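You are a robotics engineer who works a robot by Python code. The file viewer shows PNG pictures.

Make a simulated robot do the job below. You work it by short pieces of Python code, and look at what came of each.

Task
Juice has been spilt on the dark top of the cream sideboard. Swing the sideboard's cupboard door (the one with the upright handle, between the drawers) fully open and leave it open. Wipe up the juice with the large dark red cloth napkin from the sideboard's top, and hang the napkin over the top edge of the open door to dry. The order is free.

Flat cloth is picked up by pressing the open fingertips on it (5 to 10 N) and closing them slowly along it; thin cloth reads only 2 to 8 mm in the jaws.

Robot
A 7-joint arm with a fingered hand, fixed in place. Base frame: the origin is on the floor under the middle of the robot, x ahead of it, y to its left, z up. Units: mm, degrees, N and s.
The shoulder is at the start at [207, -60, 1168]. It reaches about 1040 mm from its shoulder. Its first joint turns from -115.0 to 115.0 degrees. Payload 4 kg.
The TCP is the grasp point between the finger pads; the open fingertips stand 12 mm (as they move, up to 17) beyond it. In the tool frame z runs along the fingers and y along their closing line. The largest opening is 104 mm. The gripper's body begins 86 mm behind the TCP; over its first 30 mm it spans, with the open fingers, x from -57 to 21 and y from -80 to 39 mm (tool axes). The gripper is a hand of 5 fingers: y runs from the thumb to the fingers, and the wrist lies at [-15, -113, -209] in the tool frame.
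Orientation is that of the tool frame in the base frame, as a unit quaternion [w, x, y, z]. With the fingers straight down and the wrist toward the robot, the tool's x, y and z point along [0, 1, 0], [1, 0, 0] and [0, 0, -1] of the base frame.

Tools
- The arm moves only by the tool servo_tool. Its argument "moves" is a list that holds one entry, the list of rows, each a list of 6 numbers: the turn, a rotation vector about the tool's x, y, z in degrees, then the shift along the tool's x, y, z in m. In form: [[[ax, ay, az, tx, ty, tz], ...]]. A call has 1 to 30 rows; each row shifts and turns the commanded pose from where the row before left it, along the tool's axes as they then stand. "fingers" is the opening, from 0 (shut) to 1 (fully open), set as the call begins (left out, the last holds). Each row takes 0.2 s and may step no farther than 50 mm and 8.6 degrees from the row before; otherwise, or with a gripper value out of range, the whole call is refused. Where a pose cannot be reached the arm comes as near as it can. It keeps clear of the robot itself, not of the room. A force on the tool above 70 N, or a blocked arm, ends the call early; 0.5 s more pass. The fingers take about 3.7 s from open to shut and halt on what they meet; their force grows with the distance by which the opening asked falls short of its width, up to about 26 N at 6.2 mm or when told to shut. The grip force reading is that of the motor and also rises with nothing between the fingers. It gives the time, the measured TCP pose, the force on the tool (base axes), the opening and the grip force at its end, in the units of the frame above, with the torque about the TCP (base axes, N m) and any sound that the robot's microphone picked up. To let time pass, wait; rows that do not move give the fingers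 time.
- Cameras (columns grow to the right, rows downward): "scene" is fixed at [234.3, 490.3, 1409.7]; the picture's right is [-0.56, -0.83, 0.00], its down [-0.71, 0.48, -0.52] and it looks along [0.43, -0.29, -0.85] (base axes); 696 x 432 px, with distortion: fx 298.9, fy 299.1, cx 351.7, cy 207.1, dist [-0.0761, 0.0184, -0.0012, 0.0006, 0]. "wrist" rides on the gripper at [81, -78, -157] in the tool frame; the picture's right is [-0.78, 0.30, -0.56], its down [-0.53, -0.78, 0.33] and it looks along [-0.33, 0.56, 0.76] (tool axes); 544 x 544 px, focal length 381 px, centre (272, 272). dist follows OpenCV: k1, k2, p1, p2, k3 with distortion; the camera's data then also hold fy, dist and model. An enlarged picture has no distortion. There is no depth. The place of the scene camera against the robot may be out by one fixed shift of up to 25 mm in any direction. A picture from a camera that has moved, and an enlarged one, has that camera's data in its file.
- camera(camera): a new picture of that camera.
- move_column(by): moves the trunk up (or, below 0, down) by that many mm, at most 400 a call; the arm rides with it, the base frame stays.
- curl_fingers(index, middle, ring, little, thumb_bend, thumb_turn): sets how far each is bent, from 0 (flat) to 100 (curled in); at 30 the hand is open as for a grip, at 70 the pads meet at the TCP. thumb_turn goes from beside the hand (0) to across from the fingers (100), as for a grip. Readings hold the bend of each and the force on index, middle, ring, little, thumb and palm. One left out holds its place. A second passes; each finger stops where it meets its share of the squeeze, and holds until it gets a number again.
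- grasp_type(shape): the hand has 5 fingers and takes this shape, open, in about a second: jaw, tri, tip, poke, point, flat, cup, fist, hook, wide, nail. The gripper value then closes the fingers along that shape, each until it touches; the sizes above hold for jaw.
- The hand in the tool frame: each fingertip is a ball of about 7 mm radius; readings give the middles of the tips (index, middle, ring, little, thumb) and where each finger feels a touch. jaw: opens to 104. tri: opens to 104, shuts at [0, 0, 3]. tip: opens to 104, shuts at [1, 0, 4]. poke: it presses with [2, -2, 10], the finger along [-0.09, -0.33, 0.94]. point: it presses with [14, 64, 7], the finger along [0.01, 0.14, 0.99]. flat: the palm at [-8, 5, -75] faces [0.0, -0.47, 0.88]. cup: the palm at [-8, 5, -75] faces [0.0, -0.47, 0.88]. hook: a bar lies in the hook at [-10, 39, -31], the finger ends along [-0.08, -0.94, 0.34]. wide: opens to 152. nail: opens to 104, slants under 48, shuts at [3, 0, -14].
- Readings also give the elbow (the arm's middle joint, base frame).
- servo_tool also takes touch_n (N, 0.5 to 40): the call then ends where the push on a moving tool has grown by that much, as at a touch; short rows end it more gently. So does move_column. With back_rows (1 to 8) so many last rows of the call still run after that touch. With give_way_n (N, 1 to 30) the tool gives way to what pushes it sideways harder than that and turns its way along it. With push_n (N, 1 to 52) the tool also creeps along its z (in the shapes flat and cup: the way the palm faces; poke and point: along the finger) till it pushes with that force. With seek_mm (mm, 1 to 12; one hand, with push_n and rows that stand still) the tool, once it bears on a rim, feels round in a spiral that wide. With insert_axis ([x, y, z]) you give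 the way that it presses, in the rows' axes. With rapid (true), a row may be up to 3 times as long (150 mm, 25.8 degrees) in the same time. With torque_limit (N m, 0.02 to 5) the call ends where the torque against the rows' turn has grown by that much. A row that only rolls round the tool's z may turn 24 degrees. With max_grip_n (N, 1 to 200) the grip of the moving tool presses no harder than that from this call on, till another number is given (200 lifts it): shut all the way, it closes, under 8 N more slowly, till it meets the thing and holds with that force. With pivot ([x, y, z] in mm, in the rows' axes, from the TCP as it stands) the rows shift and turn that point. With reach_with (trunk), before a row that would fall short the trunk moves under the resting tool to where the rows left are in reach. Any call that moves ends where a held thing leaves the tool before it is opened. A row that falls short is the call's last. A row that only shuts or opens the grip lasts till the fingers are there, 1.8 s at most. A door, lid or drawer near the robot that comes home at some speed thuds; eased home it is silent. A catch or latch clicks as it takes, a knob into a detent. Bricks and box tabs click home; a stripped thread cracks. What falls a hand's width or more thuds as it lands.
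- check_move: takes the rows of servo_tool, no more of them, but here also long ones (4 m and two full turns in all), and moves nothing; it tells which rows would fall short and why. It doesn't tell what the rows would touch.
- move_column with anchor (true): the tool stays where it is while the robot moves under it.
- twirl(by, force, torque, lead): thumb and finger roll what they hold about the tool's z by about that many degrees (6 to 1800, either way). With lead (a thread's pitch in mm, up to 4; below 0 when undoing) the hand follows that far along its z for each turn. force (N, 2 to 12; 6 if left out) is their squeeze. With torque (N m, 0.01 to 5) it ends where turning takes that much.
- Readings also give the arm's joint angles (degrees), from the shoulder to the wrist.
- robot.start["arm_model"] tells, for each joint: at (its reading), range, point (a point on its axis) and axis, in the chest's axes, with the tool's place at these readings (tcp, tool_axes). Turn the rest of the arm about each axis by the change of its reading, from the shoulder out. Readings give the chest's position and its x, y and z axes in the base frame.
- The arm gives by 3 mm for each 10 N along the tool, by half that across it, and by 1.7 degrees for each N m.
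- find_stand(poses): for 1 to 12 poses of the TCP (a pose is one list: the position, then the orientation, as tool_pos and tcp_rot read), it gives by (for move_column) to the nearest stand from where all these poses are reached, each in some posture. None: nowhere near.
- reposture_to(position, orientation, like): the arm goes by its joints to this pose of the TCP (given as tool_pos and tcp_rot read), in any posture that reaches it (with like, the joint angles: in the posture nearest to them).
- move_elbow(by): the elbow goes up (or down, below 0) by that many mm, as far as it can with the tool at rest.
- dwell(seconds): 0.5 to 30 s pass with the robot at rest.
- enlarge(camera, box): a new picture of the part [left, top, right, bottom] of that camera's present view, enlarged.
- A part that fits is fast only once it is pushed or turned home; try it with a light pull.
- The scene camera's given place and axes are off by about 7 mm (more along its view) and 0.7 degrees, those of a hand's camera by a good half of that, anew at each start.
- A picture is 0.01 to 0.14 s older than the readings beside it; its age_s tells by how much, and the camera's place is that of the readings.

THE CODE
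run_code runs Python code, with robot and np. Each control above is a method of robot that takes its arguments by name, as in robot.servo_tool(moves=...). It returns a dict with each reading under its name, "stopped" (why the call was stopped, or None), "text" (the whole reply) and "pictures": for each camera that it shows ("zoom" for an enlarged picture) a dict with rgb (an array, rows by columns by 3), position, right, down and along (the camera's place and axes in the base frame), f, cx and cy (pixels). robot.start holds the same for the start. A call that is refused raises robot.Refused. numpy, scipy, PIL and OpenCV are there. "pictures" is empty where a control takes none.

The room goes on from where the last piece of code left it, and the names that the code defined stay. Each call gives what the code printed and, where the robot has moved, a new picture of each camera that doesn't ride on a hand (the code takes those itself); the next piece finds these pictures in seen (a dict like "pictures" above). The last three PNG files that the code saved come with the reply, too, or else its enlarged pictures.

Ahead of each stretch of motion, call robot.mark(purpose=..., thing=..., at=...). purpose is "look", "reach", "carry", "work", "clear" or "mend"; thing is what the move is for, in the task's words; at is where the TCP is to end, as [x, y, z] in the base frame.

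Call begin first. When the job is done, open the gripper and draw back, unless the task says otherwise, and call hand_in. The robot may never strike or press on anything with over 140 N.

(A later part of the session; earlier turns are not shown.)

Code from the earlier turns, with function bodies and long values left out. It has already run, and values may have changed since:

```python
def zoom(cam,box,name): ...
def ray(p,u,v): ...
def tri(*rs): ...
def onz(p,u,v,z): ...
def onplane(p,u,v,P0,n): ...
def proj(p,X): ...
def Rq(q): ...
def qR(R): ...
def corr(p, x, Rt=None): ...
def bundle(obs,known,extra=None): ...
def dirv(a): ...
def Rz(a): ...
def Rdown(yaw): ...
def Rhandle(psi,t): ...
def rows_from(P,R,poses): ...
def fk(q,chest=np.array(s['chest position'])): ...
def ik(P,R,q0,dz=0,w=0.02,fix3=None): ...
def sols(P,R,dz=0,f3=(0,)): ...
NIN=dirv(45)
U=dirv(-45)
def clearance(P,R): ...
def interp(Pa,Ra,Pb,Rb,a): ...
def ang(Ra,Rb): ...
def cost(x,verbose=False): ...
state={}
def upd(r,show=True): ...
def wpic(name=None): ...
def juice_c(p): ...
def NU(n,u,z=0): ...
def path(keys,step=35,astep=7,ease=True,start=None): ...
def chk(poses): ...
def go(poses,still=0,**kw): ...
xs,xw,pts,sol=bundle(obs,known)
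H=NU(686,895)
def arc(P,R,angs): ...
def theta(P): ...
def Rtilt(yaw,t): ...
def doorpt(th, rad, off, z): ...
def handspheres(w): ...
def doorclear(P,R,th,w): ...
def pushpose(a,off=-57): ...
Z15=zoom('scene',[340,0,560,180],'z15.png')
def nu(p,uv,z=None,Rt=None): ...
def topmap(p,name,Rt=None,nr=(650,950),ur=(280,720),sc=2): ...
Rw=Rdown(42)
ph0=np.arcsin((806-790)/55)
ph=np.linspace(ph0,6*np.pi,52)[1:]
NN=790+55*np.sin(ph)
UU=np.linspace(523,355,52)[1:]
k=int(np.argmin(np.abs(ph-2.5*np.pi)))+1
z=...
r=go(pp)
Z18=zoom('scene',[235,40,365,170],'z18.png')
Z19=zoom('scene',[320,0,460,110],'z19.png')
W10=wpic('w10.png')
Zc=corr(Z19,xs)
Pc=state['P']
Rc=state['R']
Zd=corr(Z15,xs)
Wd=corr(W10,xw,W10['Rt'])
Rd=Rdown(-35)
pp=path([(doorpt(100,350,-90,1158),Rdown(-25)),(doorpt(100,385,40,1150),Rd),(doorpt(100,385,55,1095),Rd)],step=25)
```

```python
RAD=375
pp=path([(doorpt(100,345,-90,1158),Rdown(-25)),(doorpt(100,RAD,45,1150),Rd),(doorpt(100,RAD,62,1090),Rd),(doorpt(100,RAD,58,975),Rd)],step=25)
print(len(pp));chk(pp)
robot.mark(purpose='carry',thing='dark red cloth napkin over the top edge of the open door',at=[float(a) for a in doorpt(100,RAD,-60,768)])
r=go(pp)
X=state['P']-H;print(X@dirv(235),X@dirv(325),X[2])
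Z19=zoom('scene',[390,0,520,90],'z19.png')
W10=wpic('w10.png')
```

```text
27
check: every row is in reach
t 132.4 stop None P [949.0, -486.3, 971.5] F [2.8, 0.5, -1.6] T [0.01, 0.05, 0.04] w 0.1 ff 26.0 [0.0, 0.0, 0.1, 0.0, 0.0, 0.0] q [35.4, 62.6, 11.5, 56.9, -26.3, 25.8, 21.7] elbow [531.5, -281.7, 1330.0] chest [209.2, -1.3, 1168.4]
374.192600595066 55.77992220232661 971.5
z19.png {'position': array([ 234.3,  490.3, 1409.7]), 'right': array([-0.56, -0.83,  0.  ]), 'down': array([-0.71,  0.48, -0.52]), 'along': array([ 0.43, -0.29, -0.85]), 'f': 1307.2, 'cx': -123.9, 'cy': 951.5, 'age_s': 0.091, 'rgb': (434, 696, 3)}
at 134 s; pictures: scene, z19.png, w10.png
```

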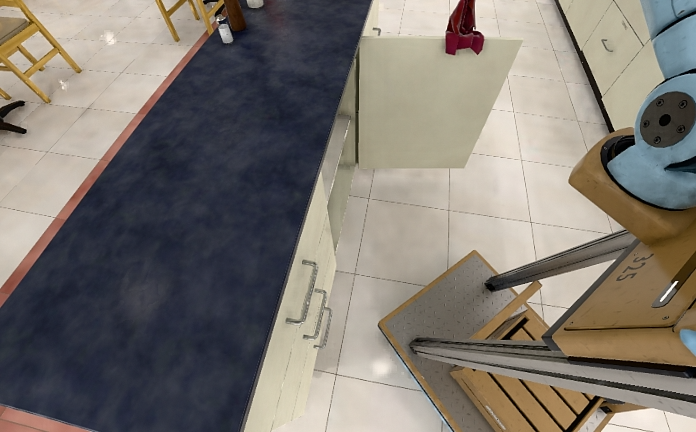

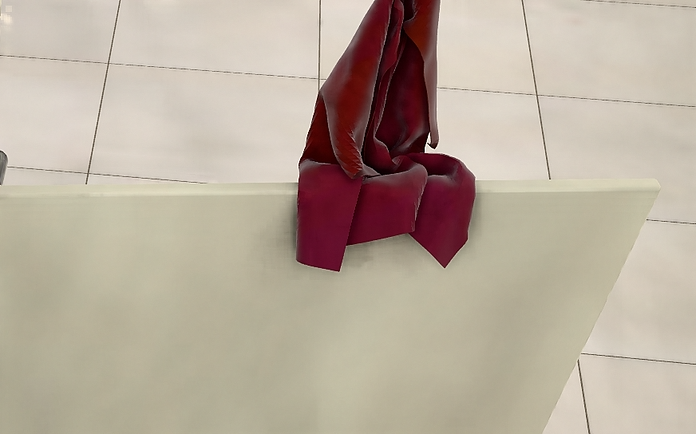

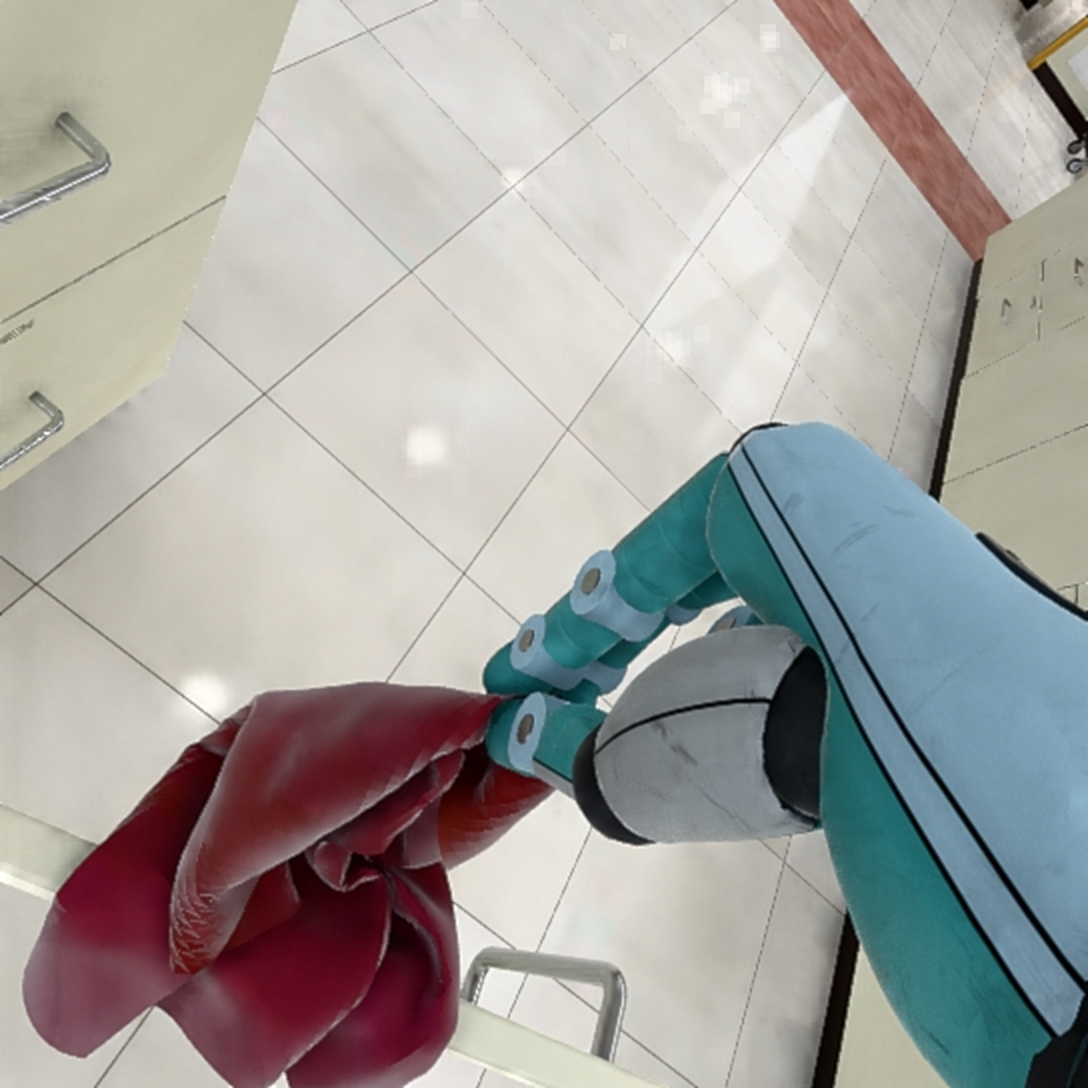

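```python
DN=dirv(325);DR=dirv(235)
def dl(X): X=X-H;return np.array([X@DR,X@DN,X[2]]).round(0)
Zc=corr(Z19,xs)
for uv in[(340,270),(298,260),(445,268),(380,240),(410,232),(470,235),(500,193),(250,195)]:
    print(uv,[dl(onplane(Zc,*uv,H+o*DN,DN)) for o in(-16,-30)])
Wd=corr(W10,xw,W10['Rt'])
X,e=tri(ray(Zc,352,178),ray(Wd,185/2,972/2));print(dl(X),e,np.linalg.norm(X-state['P']))
for uv in[(0,808),(95,845),(0,878),(55,897),(470,1003),(450,1050)]:print(dl(onz(Wd,uv[0]/2,uv[1]/2,850)))
print(robot.camera(camera='scene')['text'])
```

```text
(340, 270) [array([362., -16., 780.]), array([357., -30., 789.])]
(298, 260) [array([324., -16., 789.]), array([320., -30., 798.])]
(445, 268) [array([448., -16., 781.]), array([442., -30., 790.])]
(380, 240) [array([387., -16., 806.]), array([382., -30., 814.])]
(410, 232) [array([409., -16., 812.]), array([404., -30., 820.])]
(470, 235) [array([459., -16., 809.]), array([452., -30., 817.])]
(500, 193) [array([470., -16., 843.]), array([463., -30., 850.])]
(250, 195) [array([273., -16., 843.]), array([269., -30., 850.])]
[351. -21. 858.] [2.7, 2.7] 138.94692386202314
[285.  -1. 850.]
[313.  -0. 850.]
[296. -17. 850.]
[311. -16. 850.]
[454.  -0. 850.]
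[452. -16. 850.]
taken
at 138 s; pictures: none, as the robot has not moved
```

```python
pp=path([(doorpt(100,RAD,5,1045),Rd),(doorpt(100,RAD,-62,1070),Rd),(doorpt(100,RAD,-75,1030),Rd),(doorpt(100,RAD,-65,955),Rd)],step=15)
print(len(pp));chk(pp)
robot.mark(purpose='mend',thing='dark red cloth napkin over the top edge of the open door',at=[float(a) for a in pp[-1][0]])
r=go(pp)
print(dl(state['P']))
Z19=zoom('scene',[390,0,520,100],'z19.png')
W10=wpic('w10.png')
```

```text
20
check: every row is in reach
t 145.9 stop None P [851.1, -417.9, 955.3] F [-0.4, 0.4, 0.1] T [0.02, -0.03, -0.03] w 0.1 ff 26.0 [0.0, 0.0, 0.1, 0.0, 0.1, 0.0] q [28.8, 48.3, -1.1, 90.4, -25.6, 5.0, 30.6] elbow [506.5, -228.2, 1419.8] chest [209.1, -1.1, 1168.4]
[374. -64. 955.]
z19.png {'position': array([ 234.3,  490.3, 1409.7]), 'right': array([-0.56, -0.83,  0.  ]), 'down': array([-0.71,  0.48, -0.52]), 'along': array([ 0.43, -0.29, -0.85]), 'f': 1184.6, 'cx': -79.6, 'cy': 862.2, 'age_s': 0.052, 'rgb': (434, 696, 3)}
at 148 s; pictures: scene, z19.png, w10.png
```

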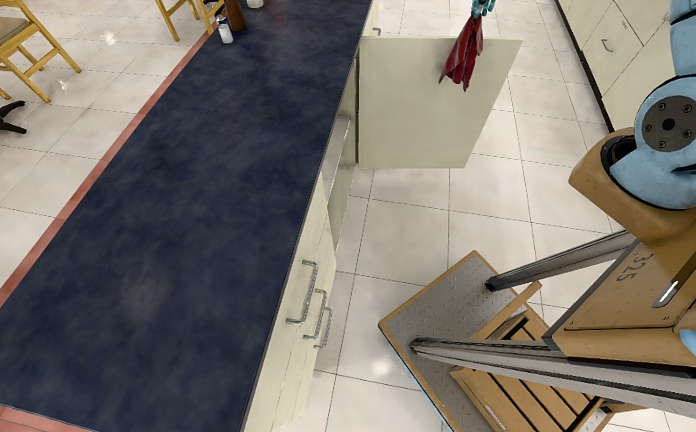

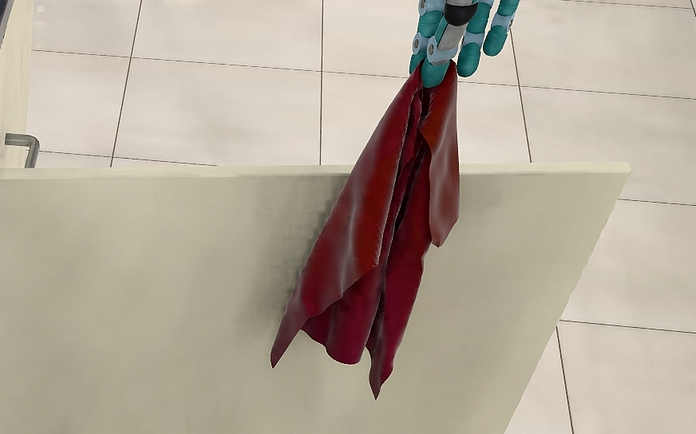

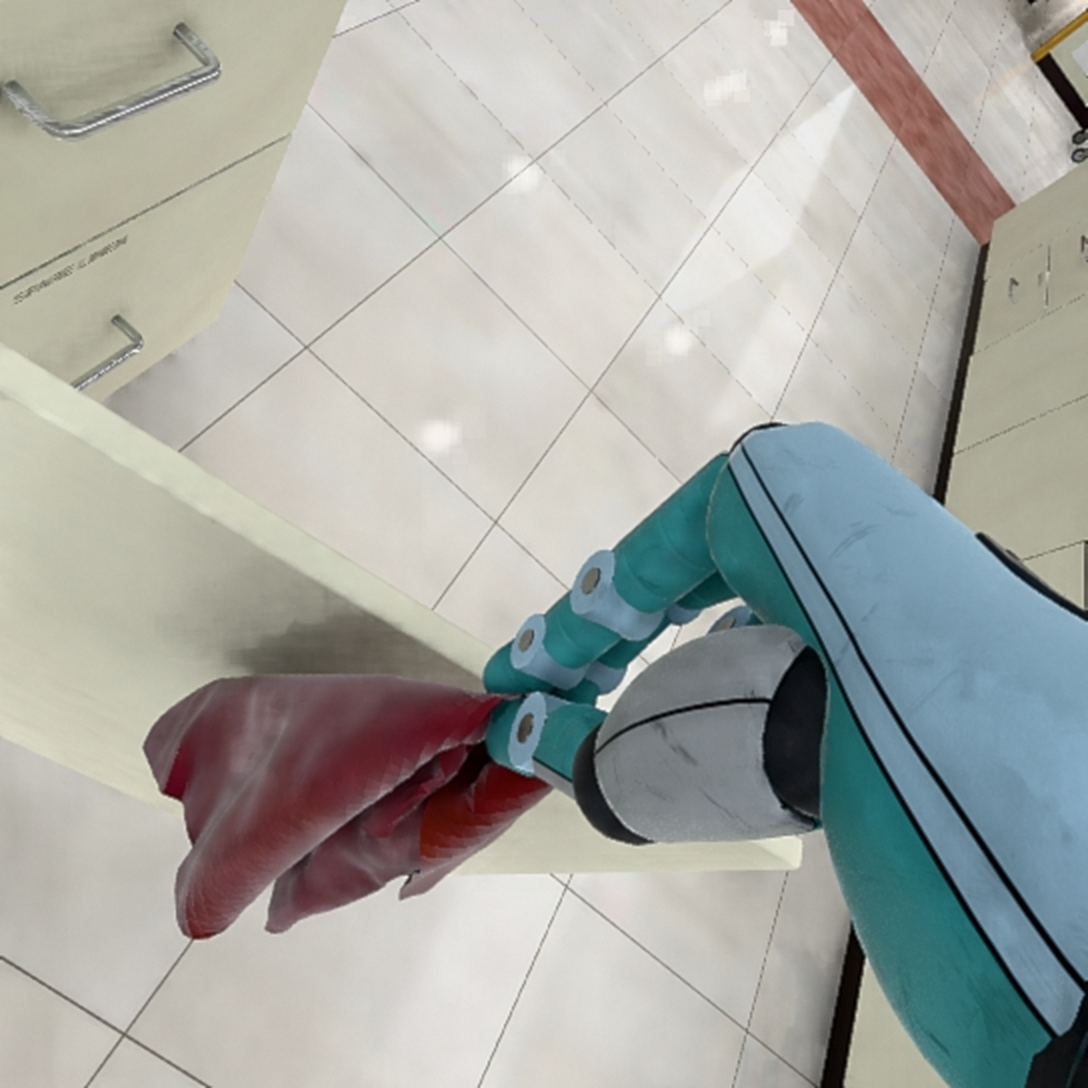

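```python
Zc=corr(Z19,xs);Wd=corr(W10,xw,W10['Rt'])
for a,b in[((273,368),(146,748)),((376,400),(275,932)),((377,266),(200,938))]:
    X,e=tri(ray(Zc,*a),ray(Wd,b[0]/2,b[1]/2));print(dl(X),e,np.linalg.norm(X-state['P']))
keys=[(doorpt(100,RAD,-16+L*np.cos(np.radians(a)),852+L*np.sin(np.radians(a))),Rd) for a,L in[(95,116),(70,118),(45,120),(20,121),(3,122)]]
keys+=[(doorpt(100,RAD,1+105*np.cos(np.radians(a)),852+105*np.sin(np.radians(a))),Rd) for a in(-16,-34)]
pp=path(keys,step=16)
print(len(pp),[float(doorclear(*p,99.6,0)[0]) for p in pp],doorclear(*pp[-1],99.6,35))
if chk(pp):
    robot.mark(purpose='carry',thing='dark red cloth napkin over the top edge of the open door',at=[float(a) for a in pp[-1][0]])
    r=go(pp)
    print(dl(state['P']))
Z19=zoom('scene',[390,0,520,100],'z19.png')
W10=wpic('w10.png')
```

```text
[316. -65. 687.] [0.8, 0.8] 275.01527883316953
[ 410. -115.  688.] [5.5, 5.5] 274.06923873622566
[ 354. -133.  832.] [1.7, 1.7] 142.80271650925977
20 [100.0, 102.0, 104.0, 103.0, 102.0, 101.0, 100.0, 97.0, 94.0, 92.0, 90.0, 88.0, 87.0, 81.0, 74.0, 65.0, 58.0, 52.0, 41.0, 34.0] [ 31. 146.]
check: every row is in reach
t 156.0 stop None P [975.6, -505.5, 793.3] F [0.2, -0.4, 0.1] T [-0.02, 0.01, 0.0] w 0.1 ff 26.1 [0.1, 0.0, 0.0, 0.0, 0.1, 0.1] q [33.7, 86.7, 11.7, 33.5, -26.2, 24.1, 18.6] elbow [567.2, -288.0, 1155.8] chest [209.3, -0.6, 1168.2]
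[375.  89. 793.]
z19.png {'position': array([ 234.3,  490.3, 1409.7]), 'right': array([-0.56, -0.83,  0.  ]), 'down': array([-0.71,  0.48, -0.52]), 'along': array([ 0.43, -0.29, -0.85]), 'f': 1184.6, 'cx': -79.6, 'cy': 862.2, 'age_s': 0.086, 'rgb': (434, 696, 3)}
at 158 s; pictures: scene, z19.png, w10.png
```

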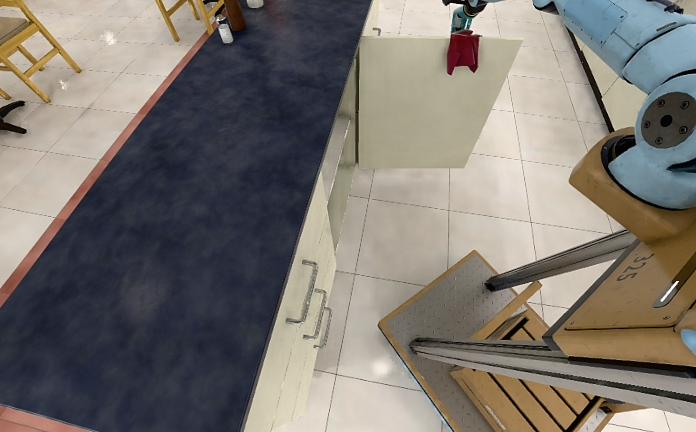

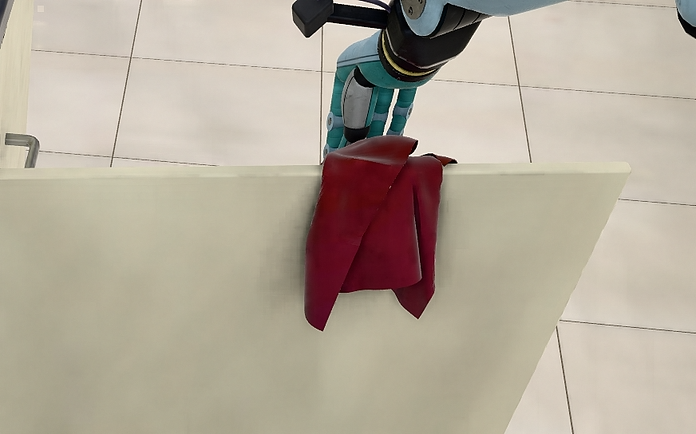

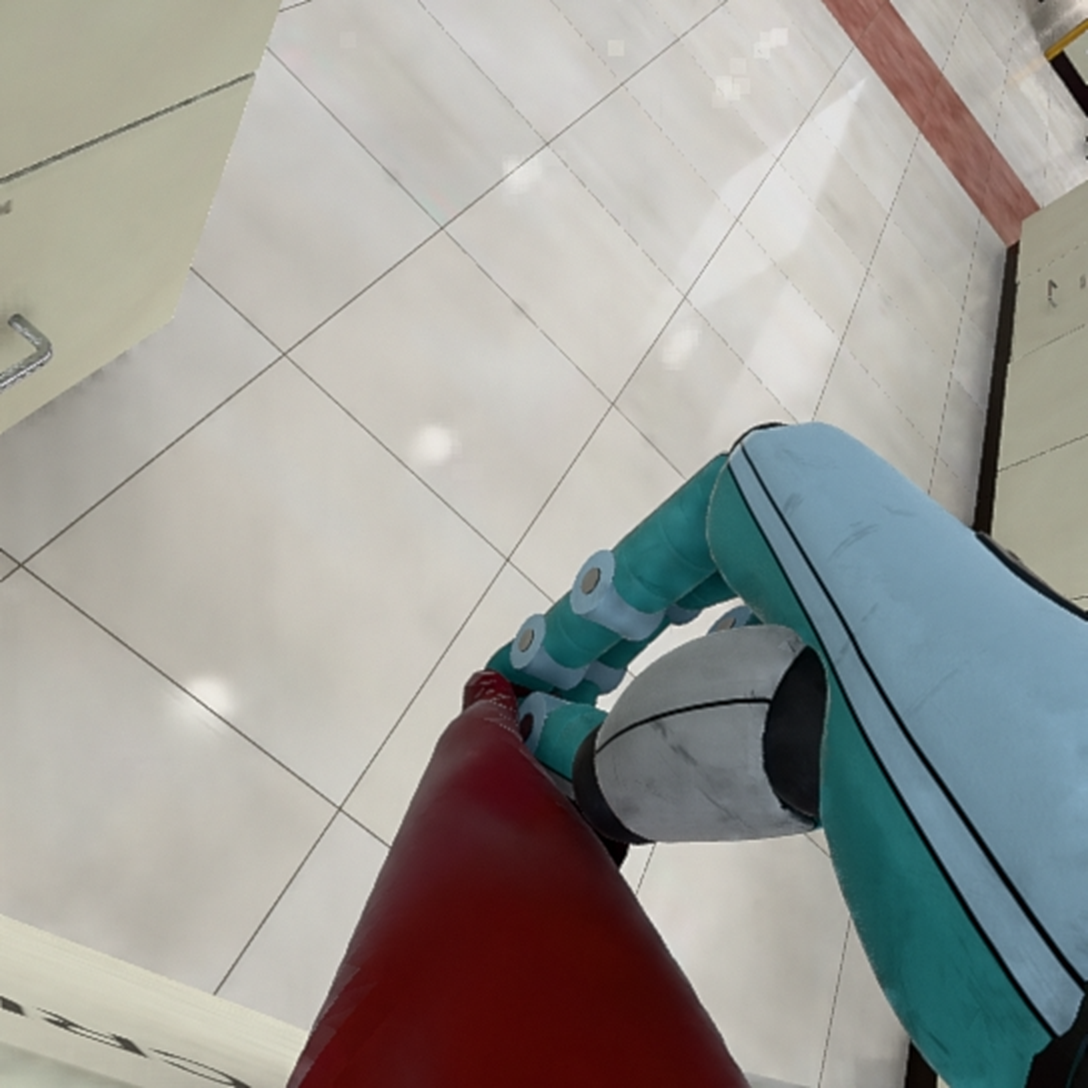

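```python
Zc=corr(Z19,xs)
for uv in[(322,331),(418,319),(370,291),(305,310),(480,173)]:
    print(uv,dl(onplane(Zc,*uv,H-30*DN,DN)))
robot.mark(purpose='clear',thing='dark red cloth napkin',at=[float(a) for a in state['P']])
r=go([],still=3,fingers=0.45)
Z20=zoom('scene',[390,0,520,100],'z20.png')
W11=wpic('w11.png')
```

```text
(322, 331) [364. -30. 702.]
(418, 319) [452. -30. 714.]
(370, 291) [397. -30. 743.]
(305, 310) [341. -30. 724.]
(480, 173) [458. -30. 852.]
t 159.9 stop None P [975.8, -505.5, 793.4] F [0.2, 0.4, 0.0] T [-0.03, 0.02, 0.01] w 47.5 ff 0.1 [0.0, 0.0, 0.0, 0.0, 0.0, 0.0] q [33.7, 86.7, 11.7, 33.3, -26.2, 24.2, 18.5] elbow [567.2, -288.0, 1155.8] chest [209.3, -0.6, 1168.2]
z20.png {'position': array([ 234.3,  490.3, 1409.7]), 'right': array([-0.56, -0.83,  0.  ]), 'down': array([-0.71,  0.48, -0.52]), 'along': array([ 0.43, -0.29, -0.85]), 'f': 1184.6, 'cx': -79.6, 'cy': 862.2, 'age_s': 0.075, 'rgb': (434, 696, 3)}
at 160 s; pictures: scene, z20.png, w11.png
```

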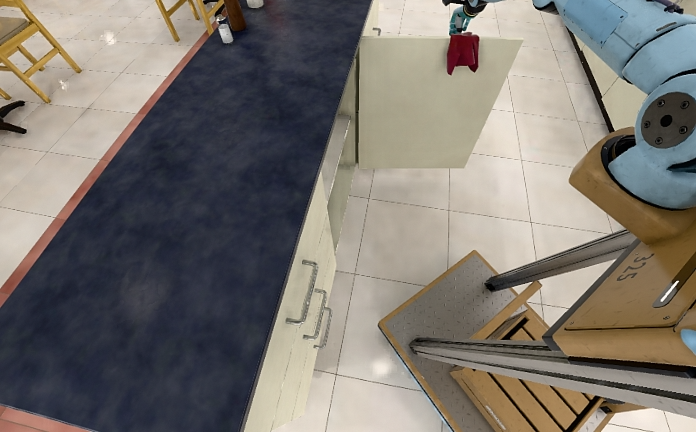

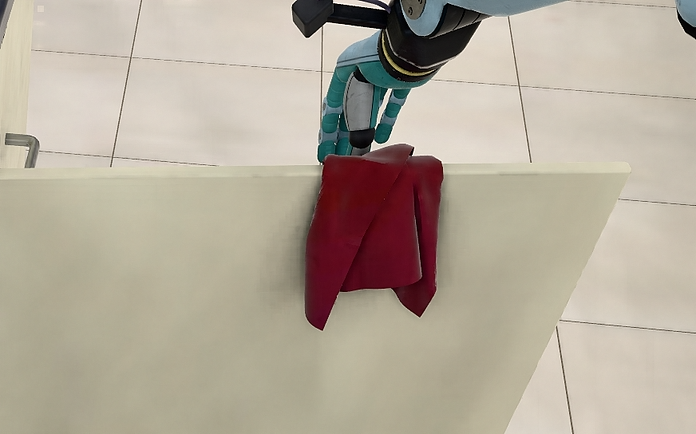

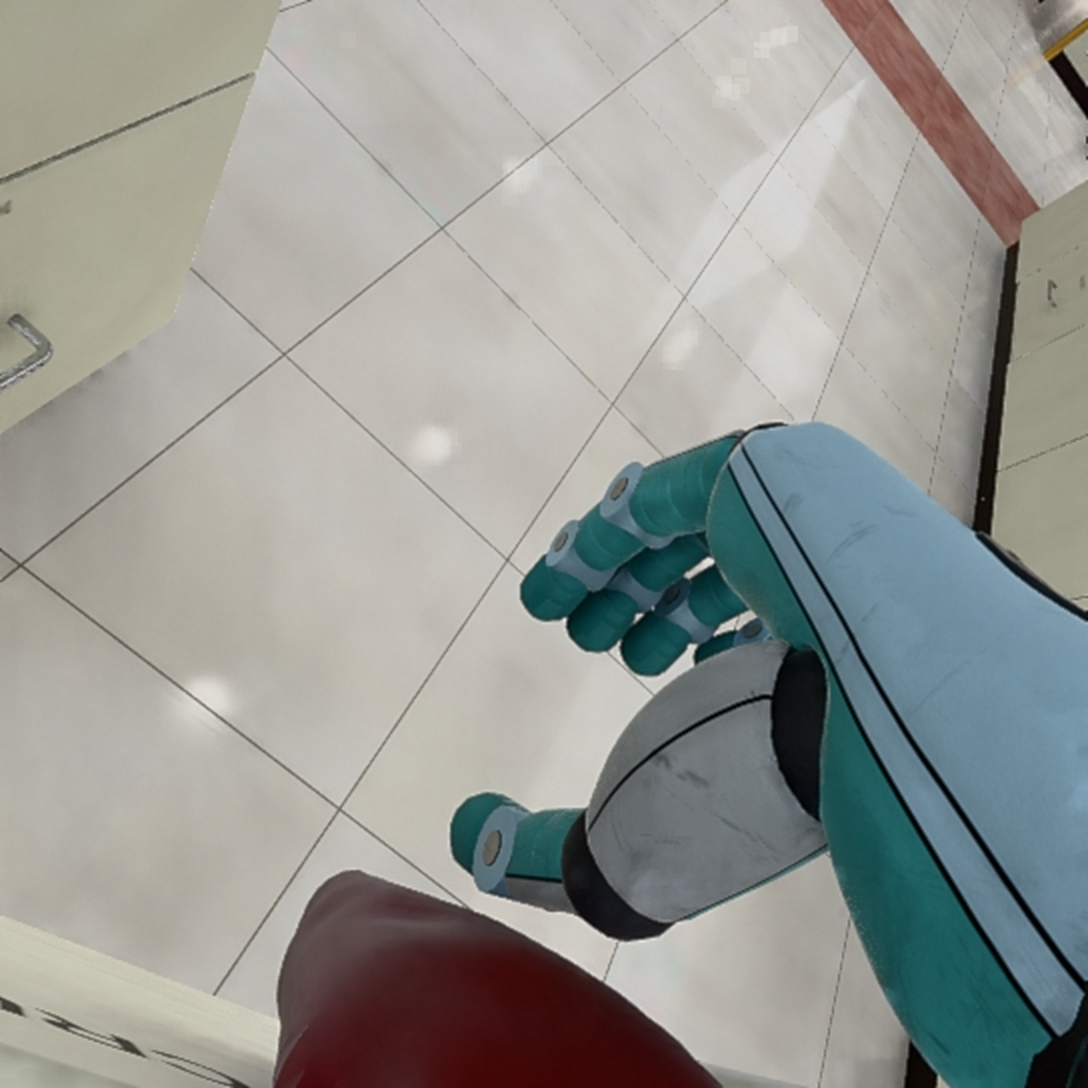

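```python
pp=path([(doorpt(100,RAD,100,840),Rd),(doorpt(100,RAD+5,100,930),Rd),(doorpt(100,RAD+15,70,990),Rd)],step=22)
if chk(pp):
    robot.mark(purpose='clear',thing='dark red cloth napkin',at=[float(a) for a in doorpt(100,400,-190,1080)])
    r=go(pp)
Z21=zoom('scene',[390,0,520,100],'z21.png')
W12=wpic('w12.png')
```

```text
check: every row is in reach
t 163.0 stop None P [951.0, -507.8, 989.2] F [-0.7, 0.0, 0.7] T [-0.03, -0.04, 0.0] w 47.4 ff 0.0 [0.0, 0.0, 0.0, 0.0, 0.1, 0.0] q [37.6, 63.2, 14.3, 53.4, -27.0, 28.4, 19.4] elbow [526.9, -293.1, 1324.1] chest [208.8, -0.4, 1167.2]
z21.png {'position': array([ 234.3,  490.3, 1409.7]), 'right': array([-0.56, -0.83,  0.  ]), 'down': array([-0.71,  0.48, -0.52]), 'along': array([ 0.43, -0.29, -0.85]), 'f': 1184.6, 'cx': -79.6, 'cy': 862.2, 'age_s': 0.08, 'rgb': (434, 696, 3)}
at 163 s; pictures: scene, z21.png, w12.png
```

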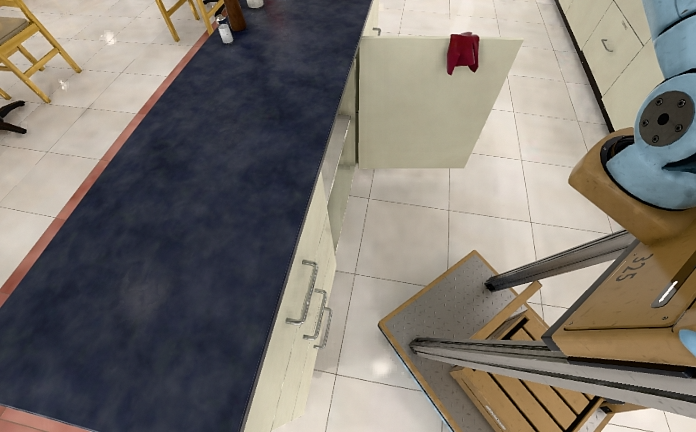

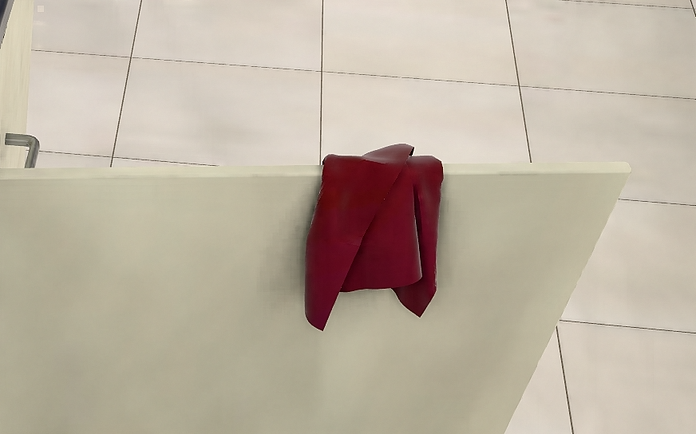

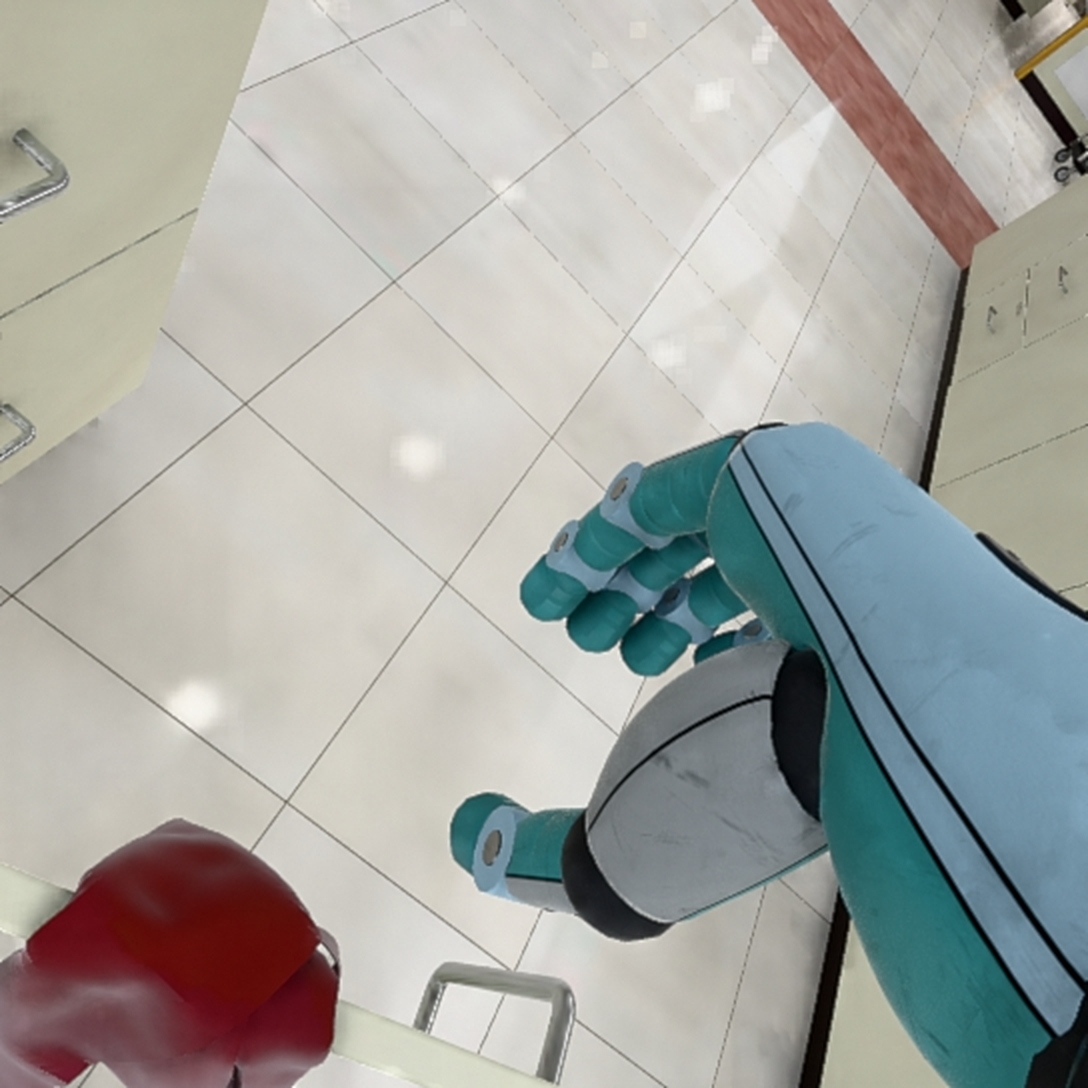

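```python
X,e=tri(ray(corr(W11,xw,W11['Rt']),355/2,870/2),ray(corr(W12,xw,W12['Rt']),180/2,819/2));print('outer tip',dl(X),e)
pp=path([(doorpt(100,400,-30,1045),Rdown(-33)),(doorpt(100,400,-190,1080),Rdown(-28))],step=30)
if chk(pp):
    robot.mark(purpose='clear',thing='dark red cloth napkin',at=[float(a) for a in pp[-1][0]])
    r=go(pp,fingers=1.0)
Z22=zoom('scene',[340,0,560,180],'z22.png')
Z23=zoom('scene',[220,40,370,190],'z23.png')
W13=wpic('w13.png')
```

```text
outer tip [361.  42. 756.] [0.7, 0.7]
check: every row is in reach
t 166.3 stop None P [735.1, -367.3, 1082.7] F [-0.3, -0.4, -0.3] T [0.04, 0.0, -0.01] w 98.1 ff 0.0 [0.0, 0.0, 0.0, 0.1, 0.0, 0.1] q [43.3, 24.5, 13.8, 112.6, -25.9, 7.3, 20.2] elbow [369.9, -198.5, 1538.7] chest [208.5, -0.1, 1167.3]
z22.png {'position': array([ 234.3,  490.3, 1409.7]), 'right': array([-0.56, -0.83,  0.  ]), 'down': array([-0.71,  0.48, -0.52]), 'along': array([ 0.43, -0.29, -0.85]), 'f': 674.9, 'cx': 112.1, 'cy': 495.3, 'age_s': 0.09, 'rgb': (434, 696, 3)}
z23.png {'position': array([ 234.3,  490.3, 1409.7]), 'right': array([-0.56, -0.83,  0.  ]), 'down': array([-0.71,  0.48, -0.52]), 'along': array([ 0.43, -0.29, -0.85]), 'f': 833.0, 'cx': 512.2, 'cy': 481.8, 'age_s': 0.09, 'rgb': (434, 696, 3)}
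at 166 s; pictures: scene, z22.png, z23.png, w13.png
```

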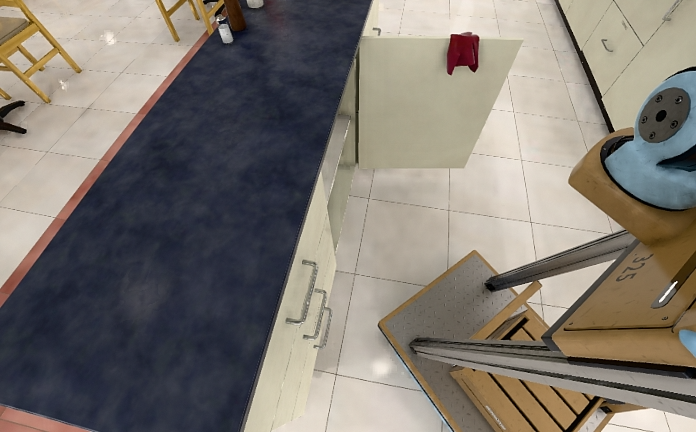

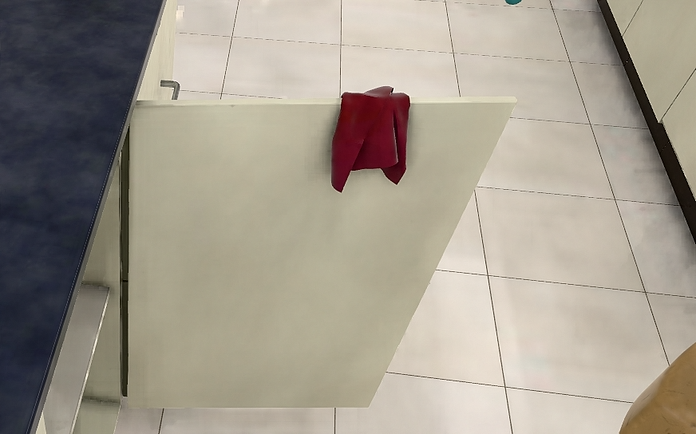

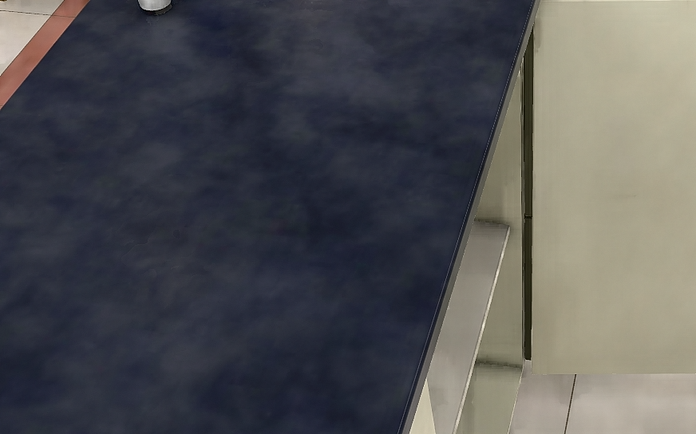

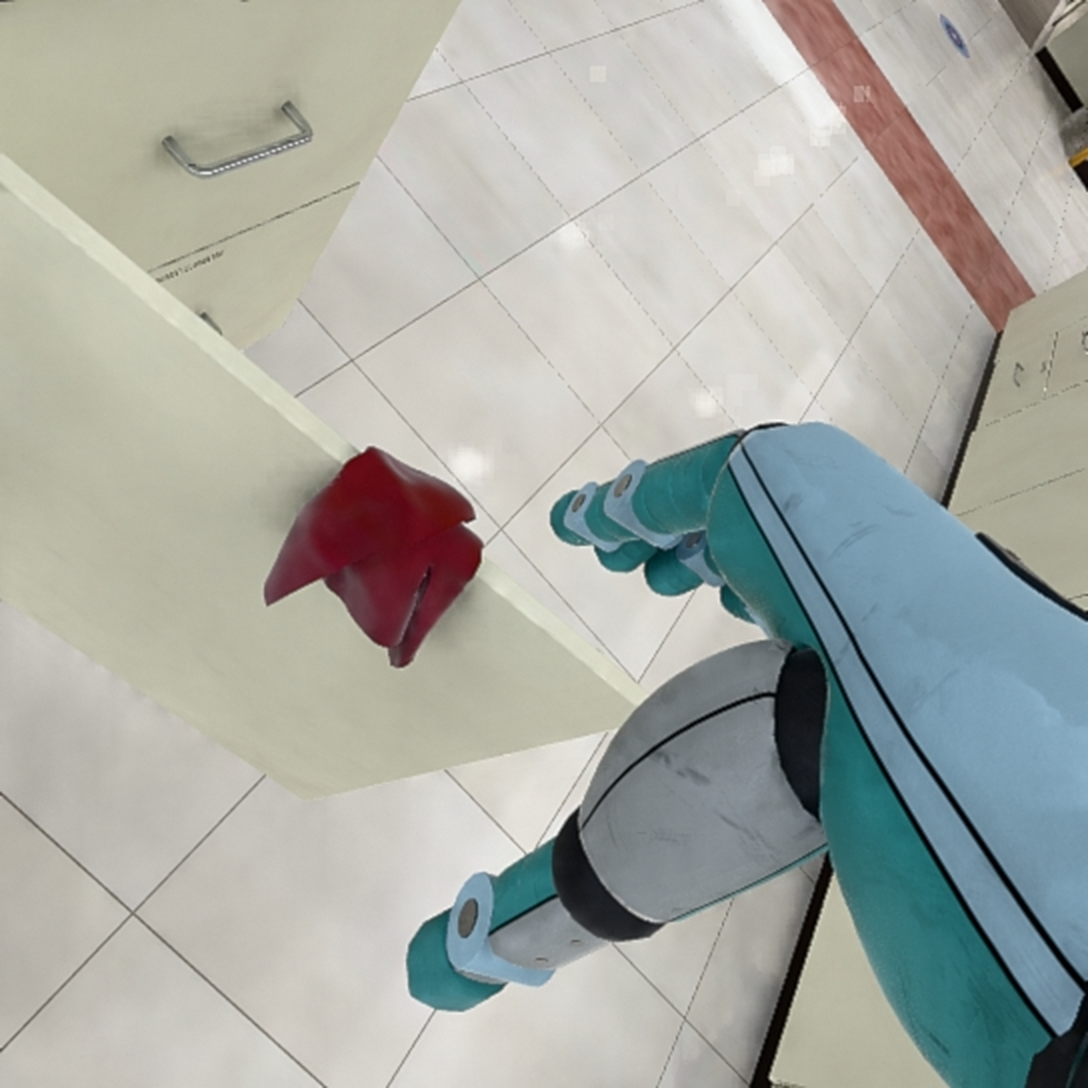

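```python
Z24=zoom('scene',[390,0,520,100],'z24.png')
for Z in(Z20,Z21,Z24):
    a=Z['rgb'].astype(int);m=(a[...,0]-a[...,1])>35;m[:175]=False
    yy,xx=np.nonzero(m);print(m.sum(),yy.max(),xx.mean().round(1),yy.mean().round(1))
```

```text
z24.png {'position': array([ 234.3,  490.3, 1409.7]), 'right': array([-0.56, -0.83,  0.  ]), 'down': array([-0.71,  0.48, -0.52]), 'along': array([ 0.43, -0.29, -0.85]), 'f': 1184.6, 'cx': -79.6, 'cy': 862.2, 'age_s': 0.09, 'rgb': (434, 696, 3)}
15849 329 372.5 239.5
15858 329 372.5 239.6
15867 329 372.5 239.6
at 166 s; pictures: z24.png
```

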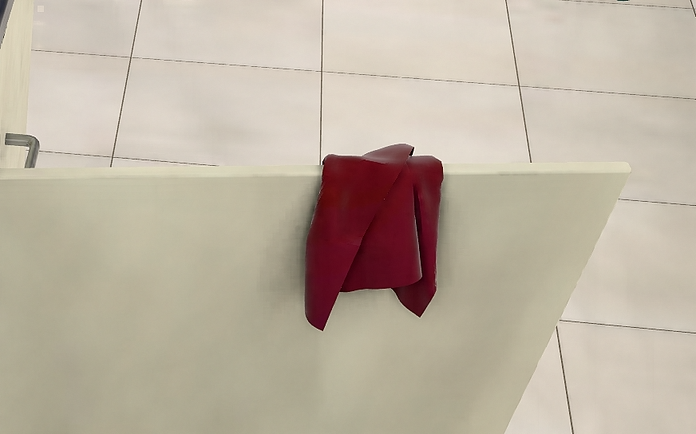

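Request:
hand_in()

```text
Handed in.
```

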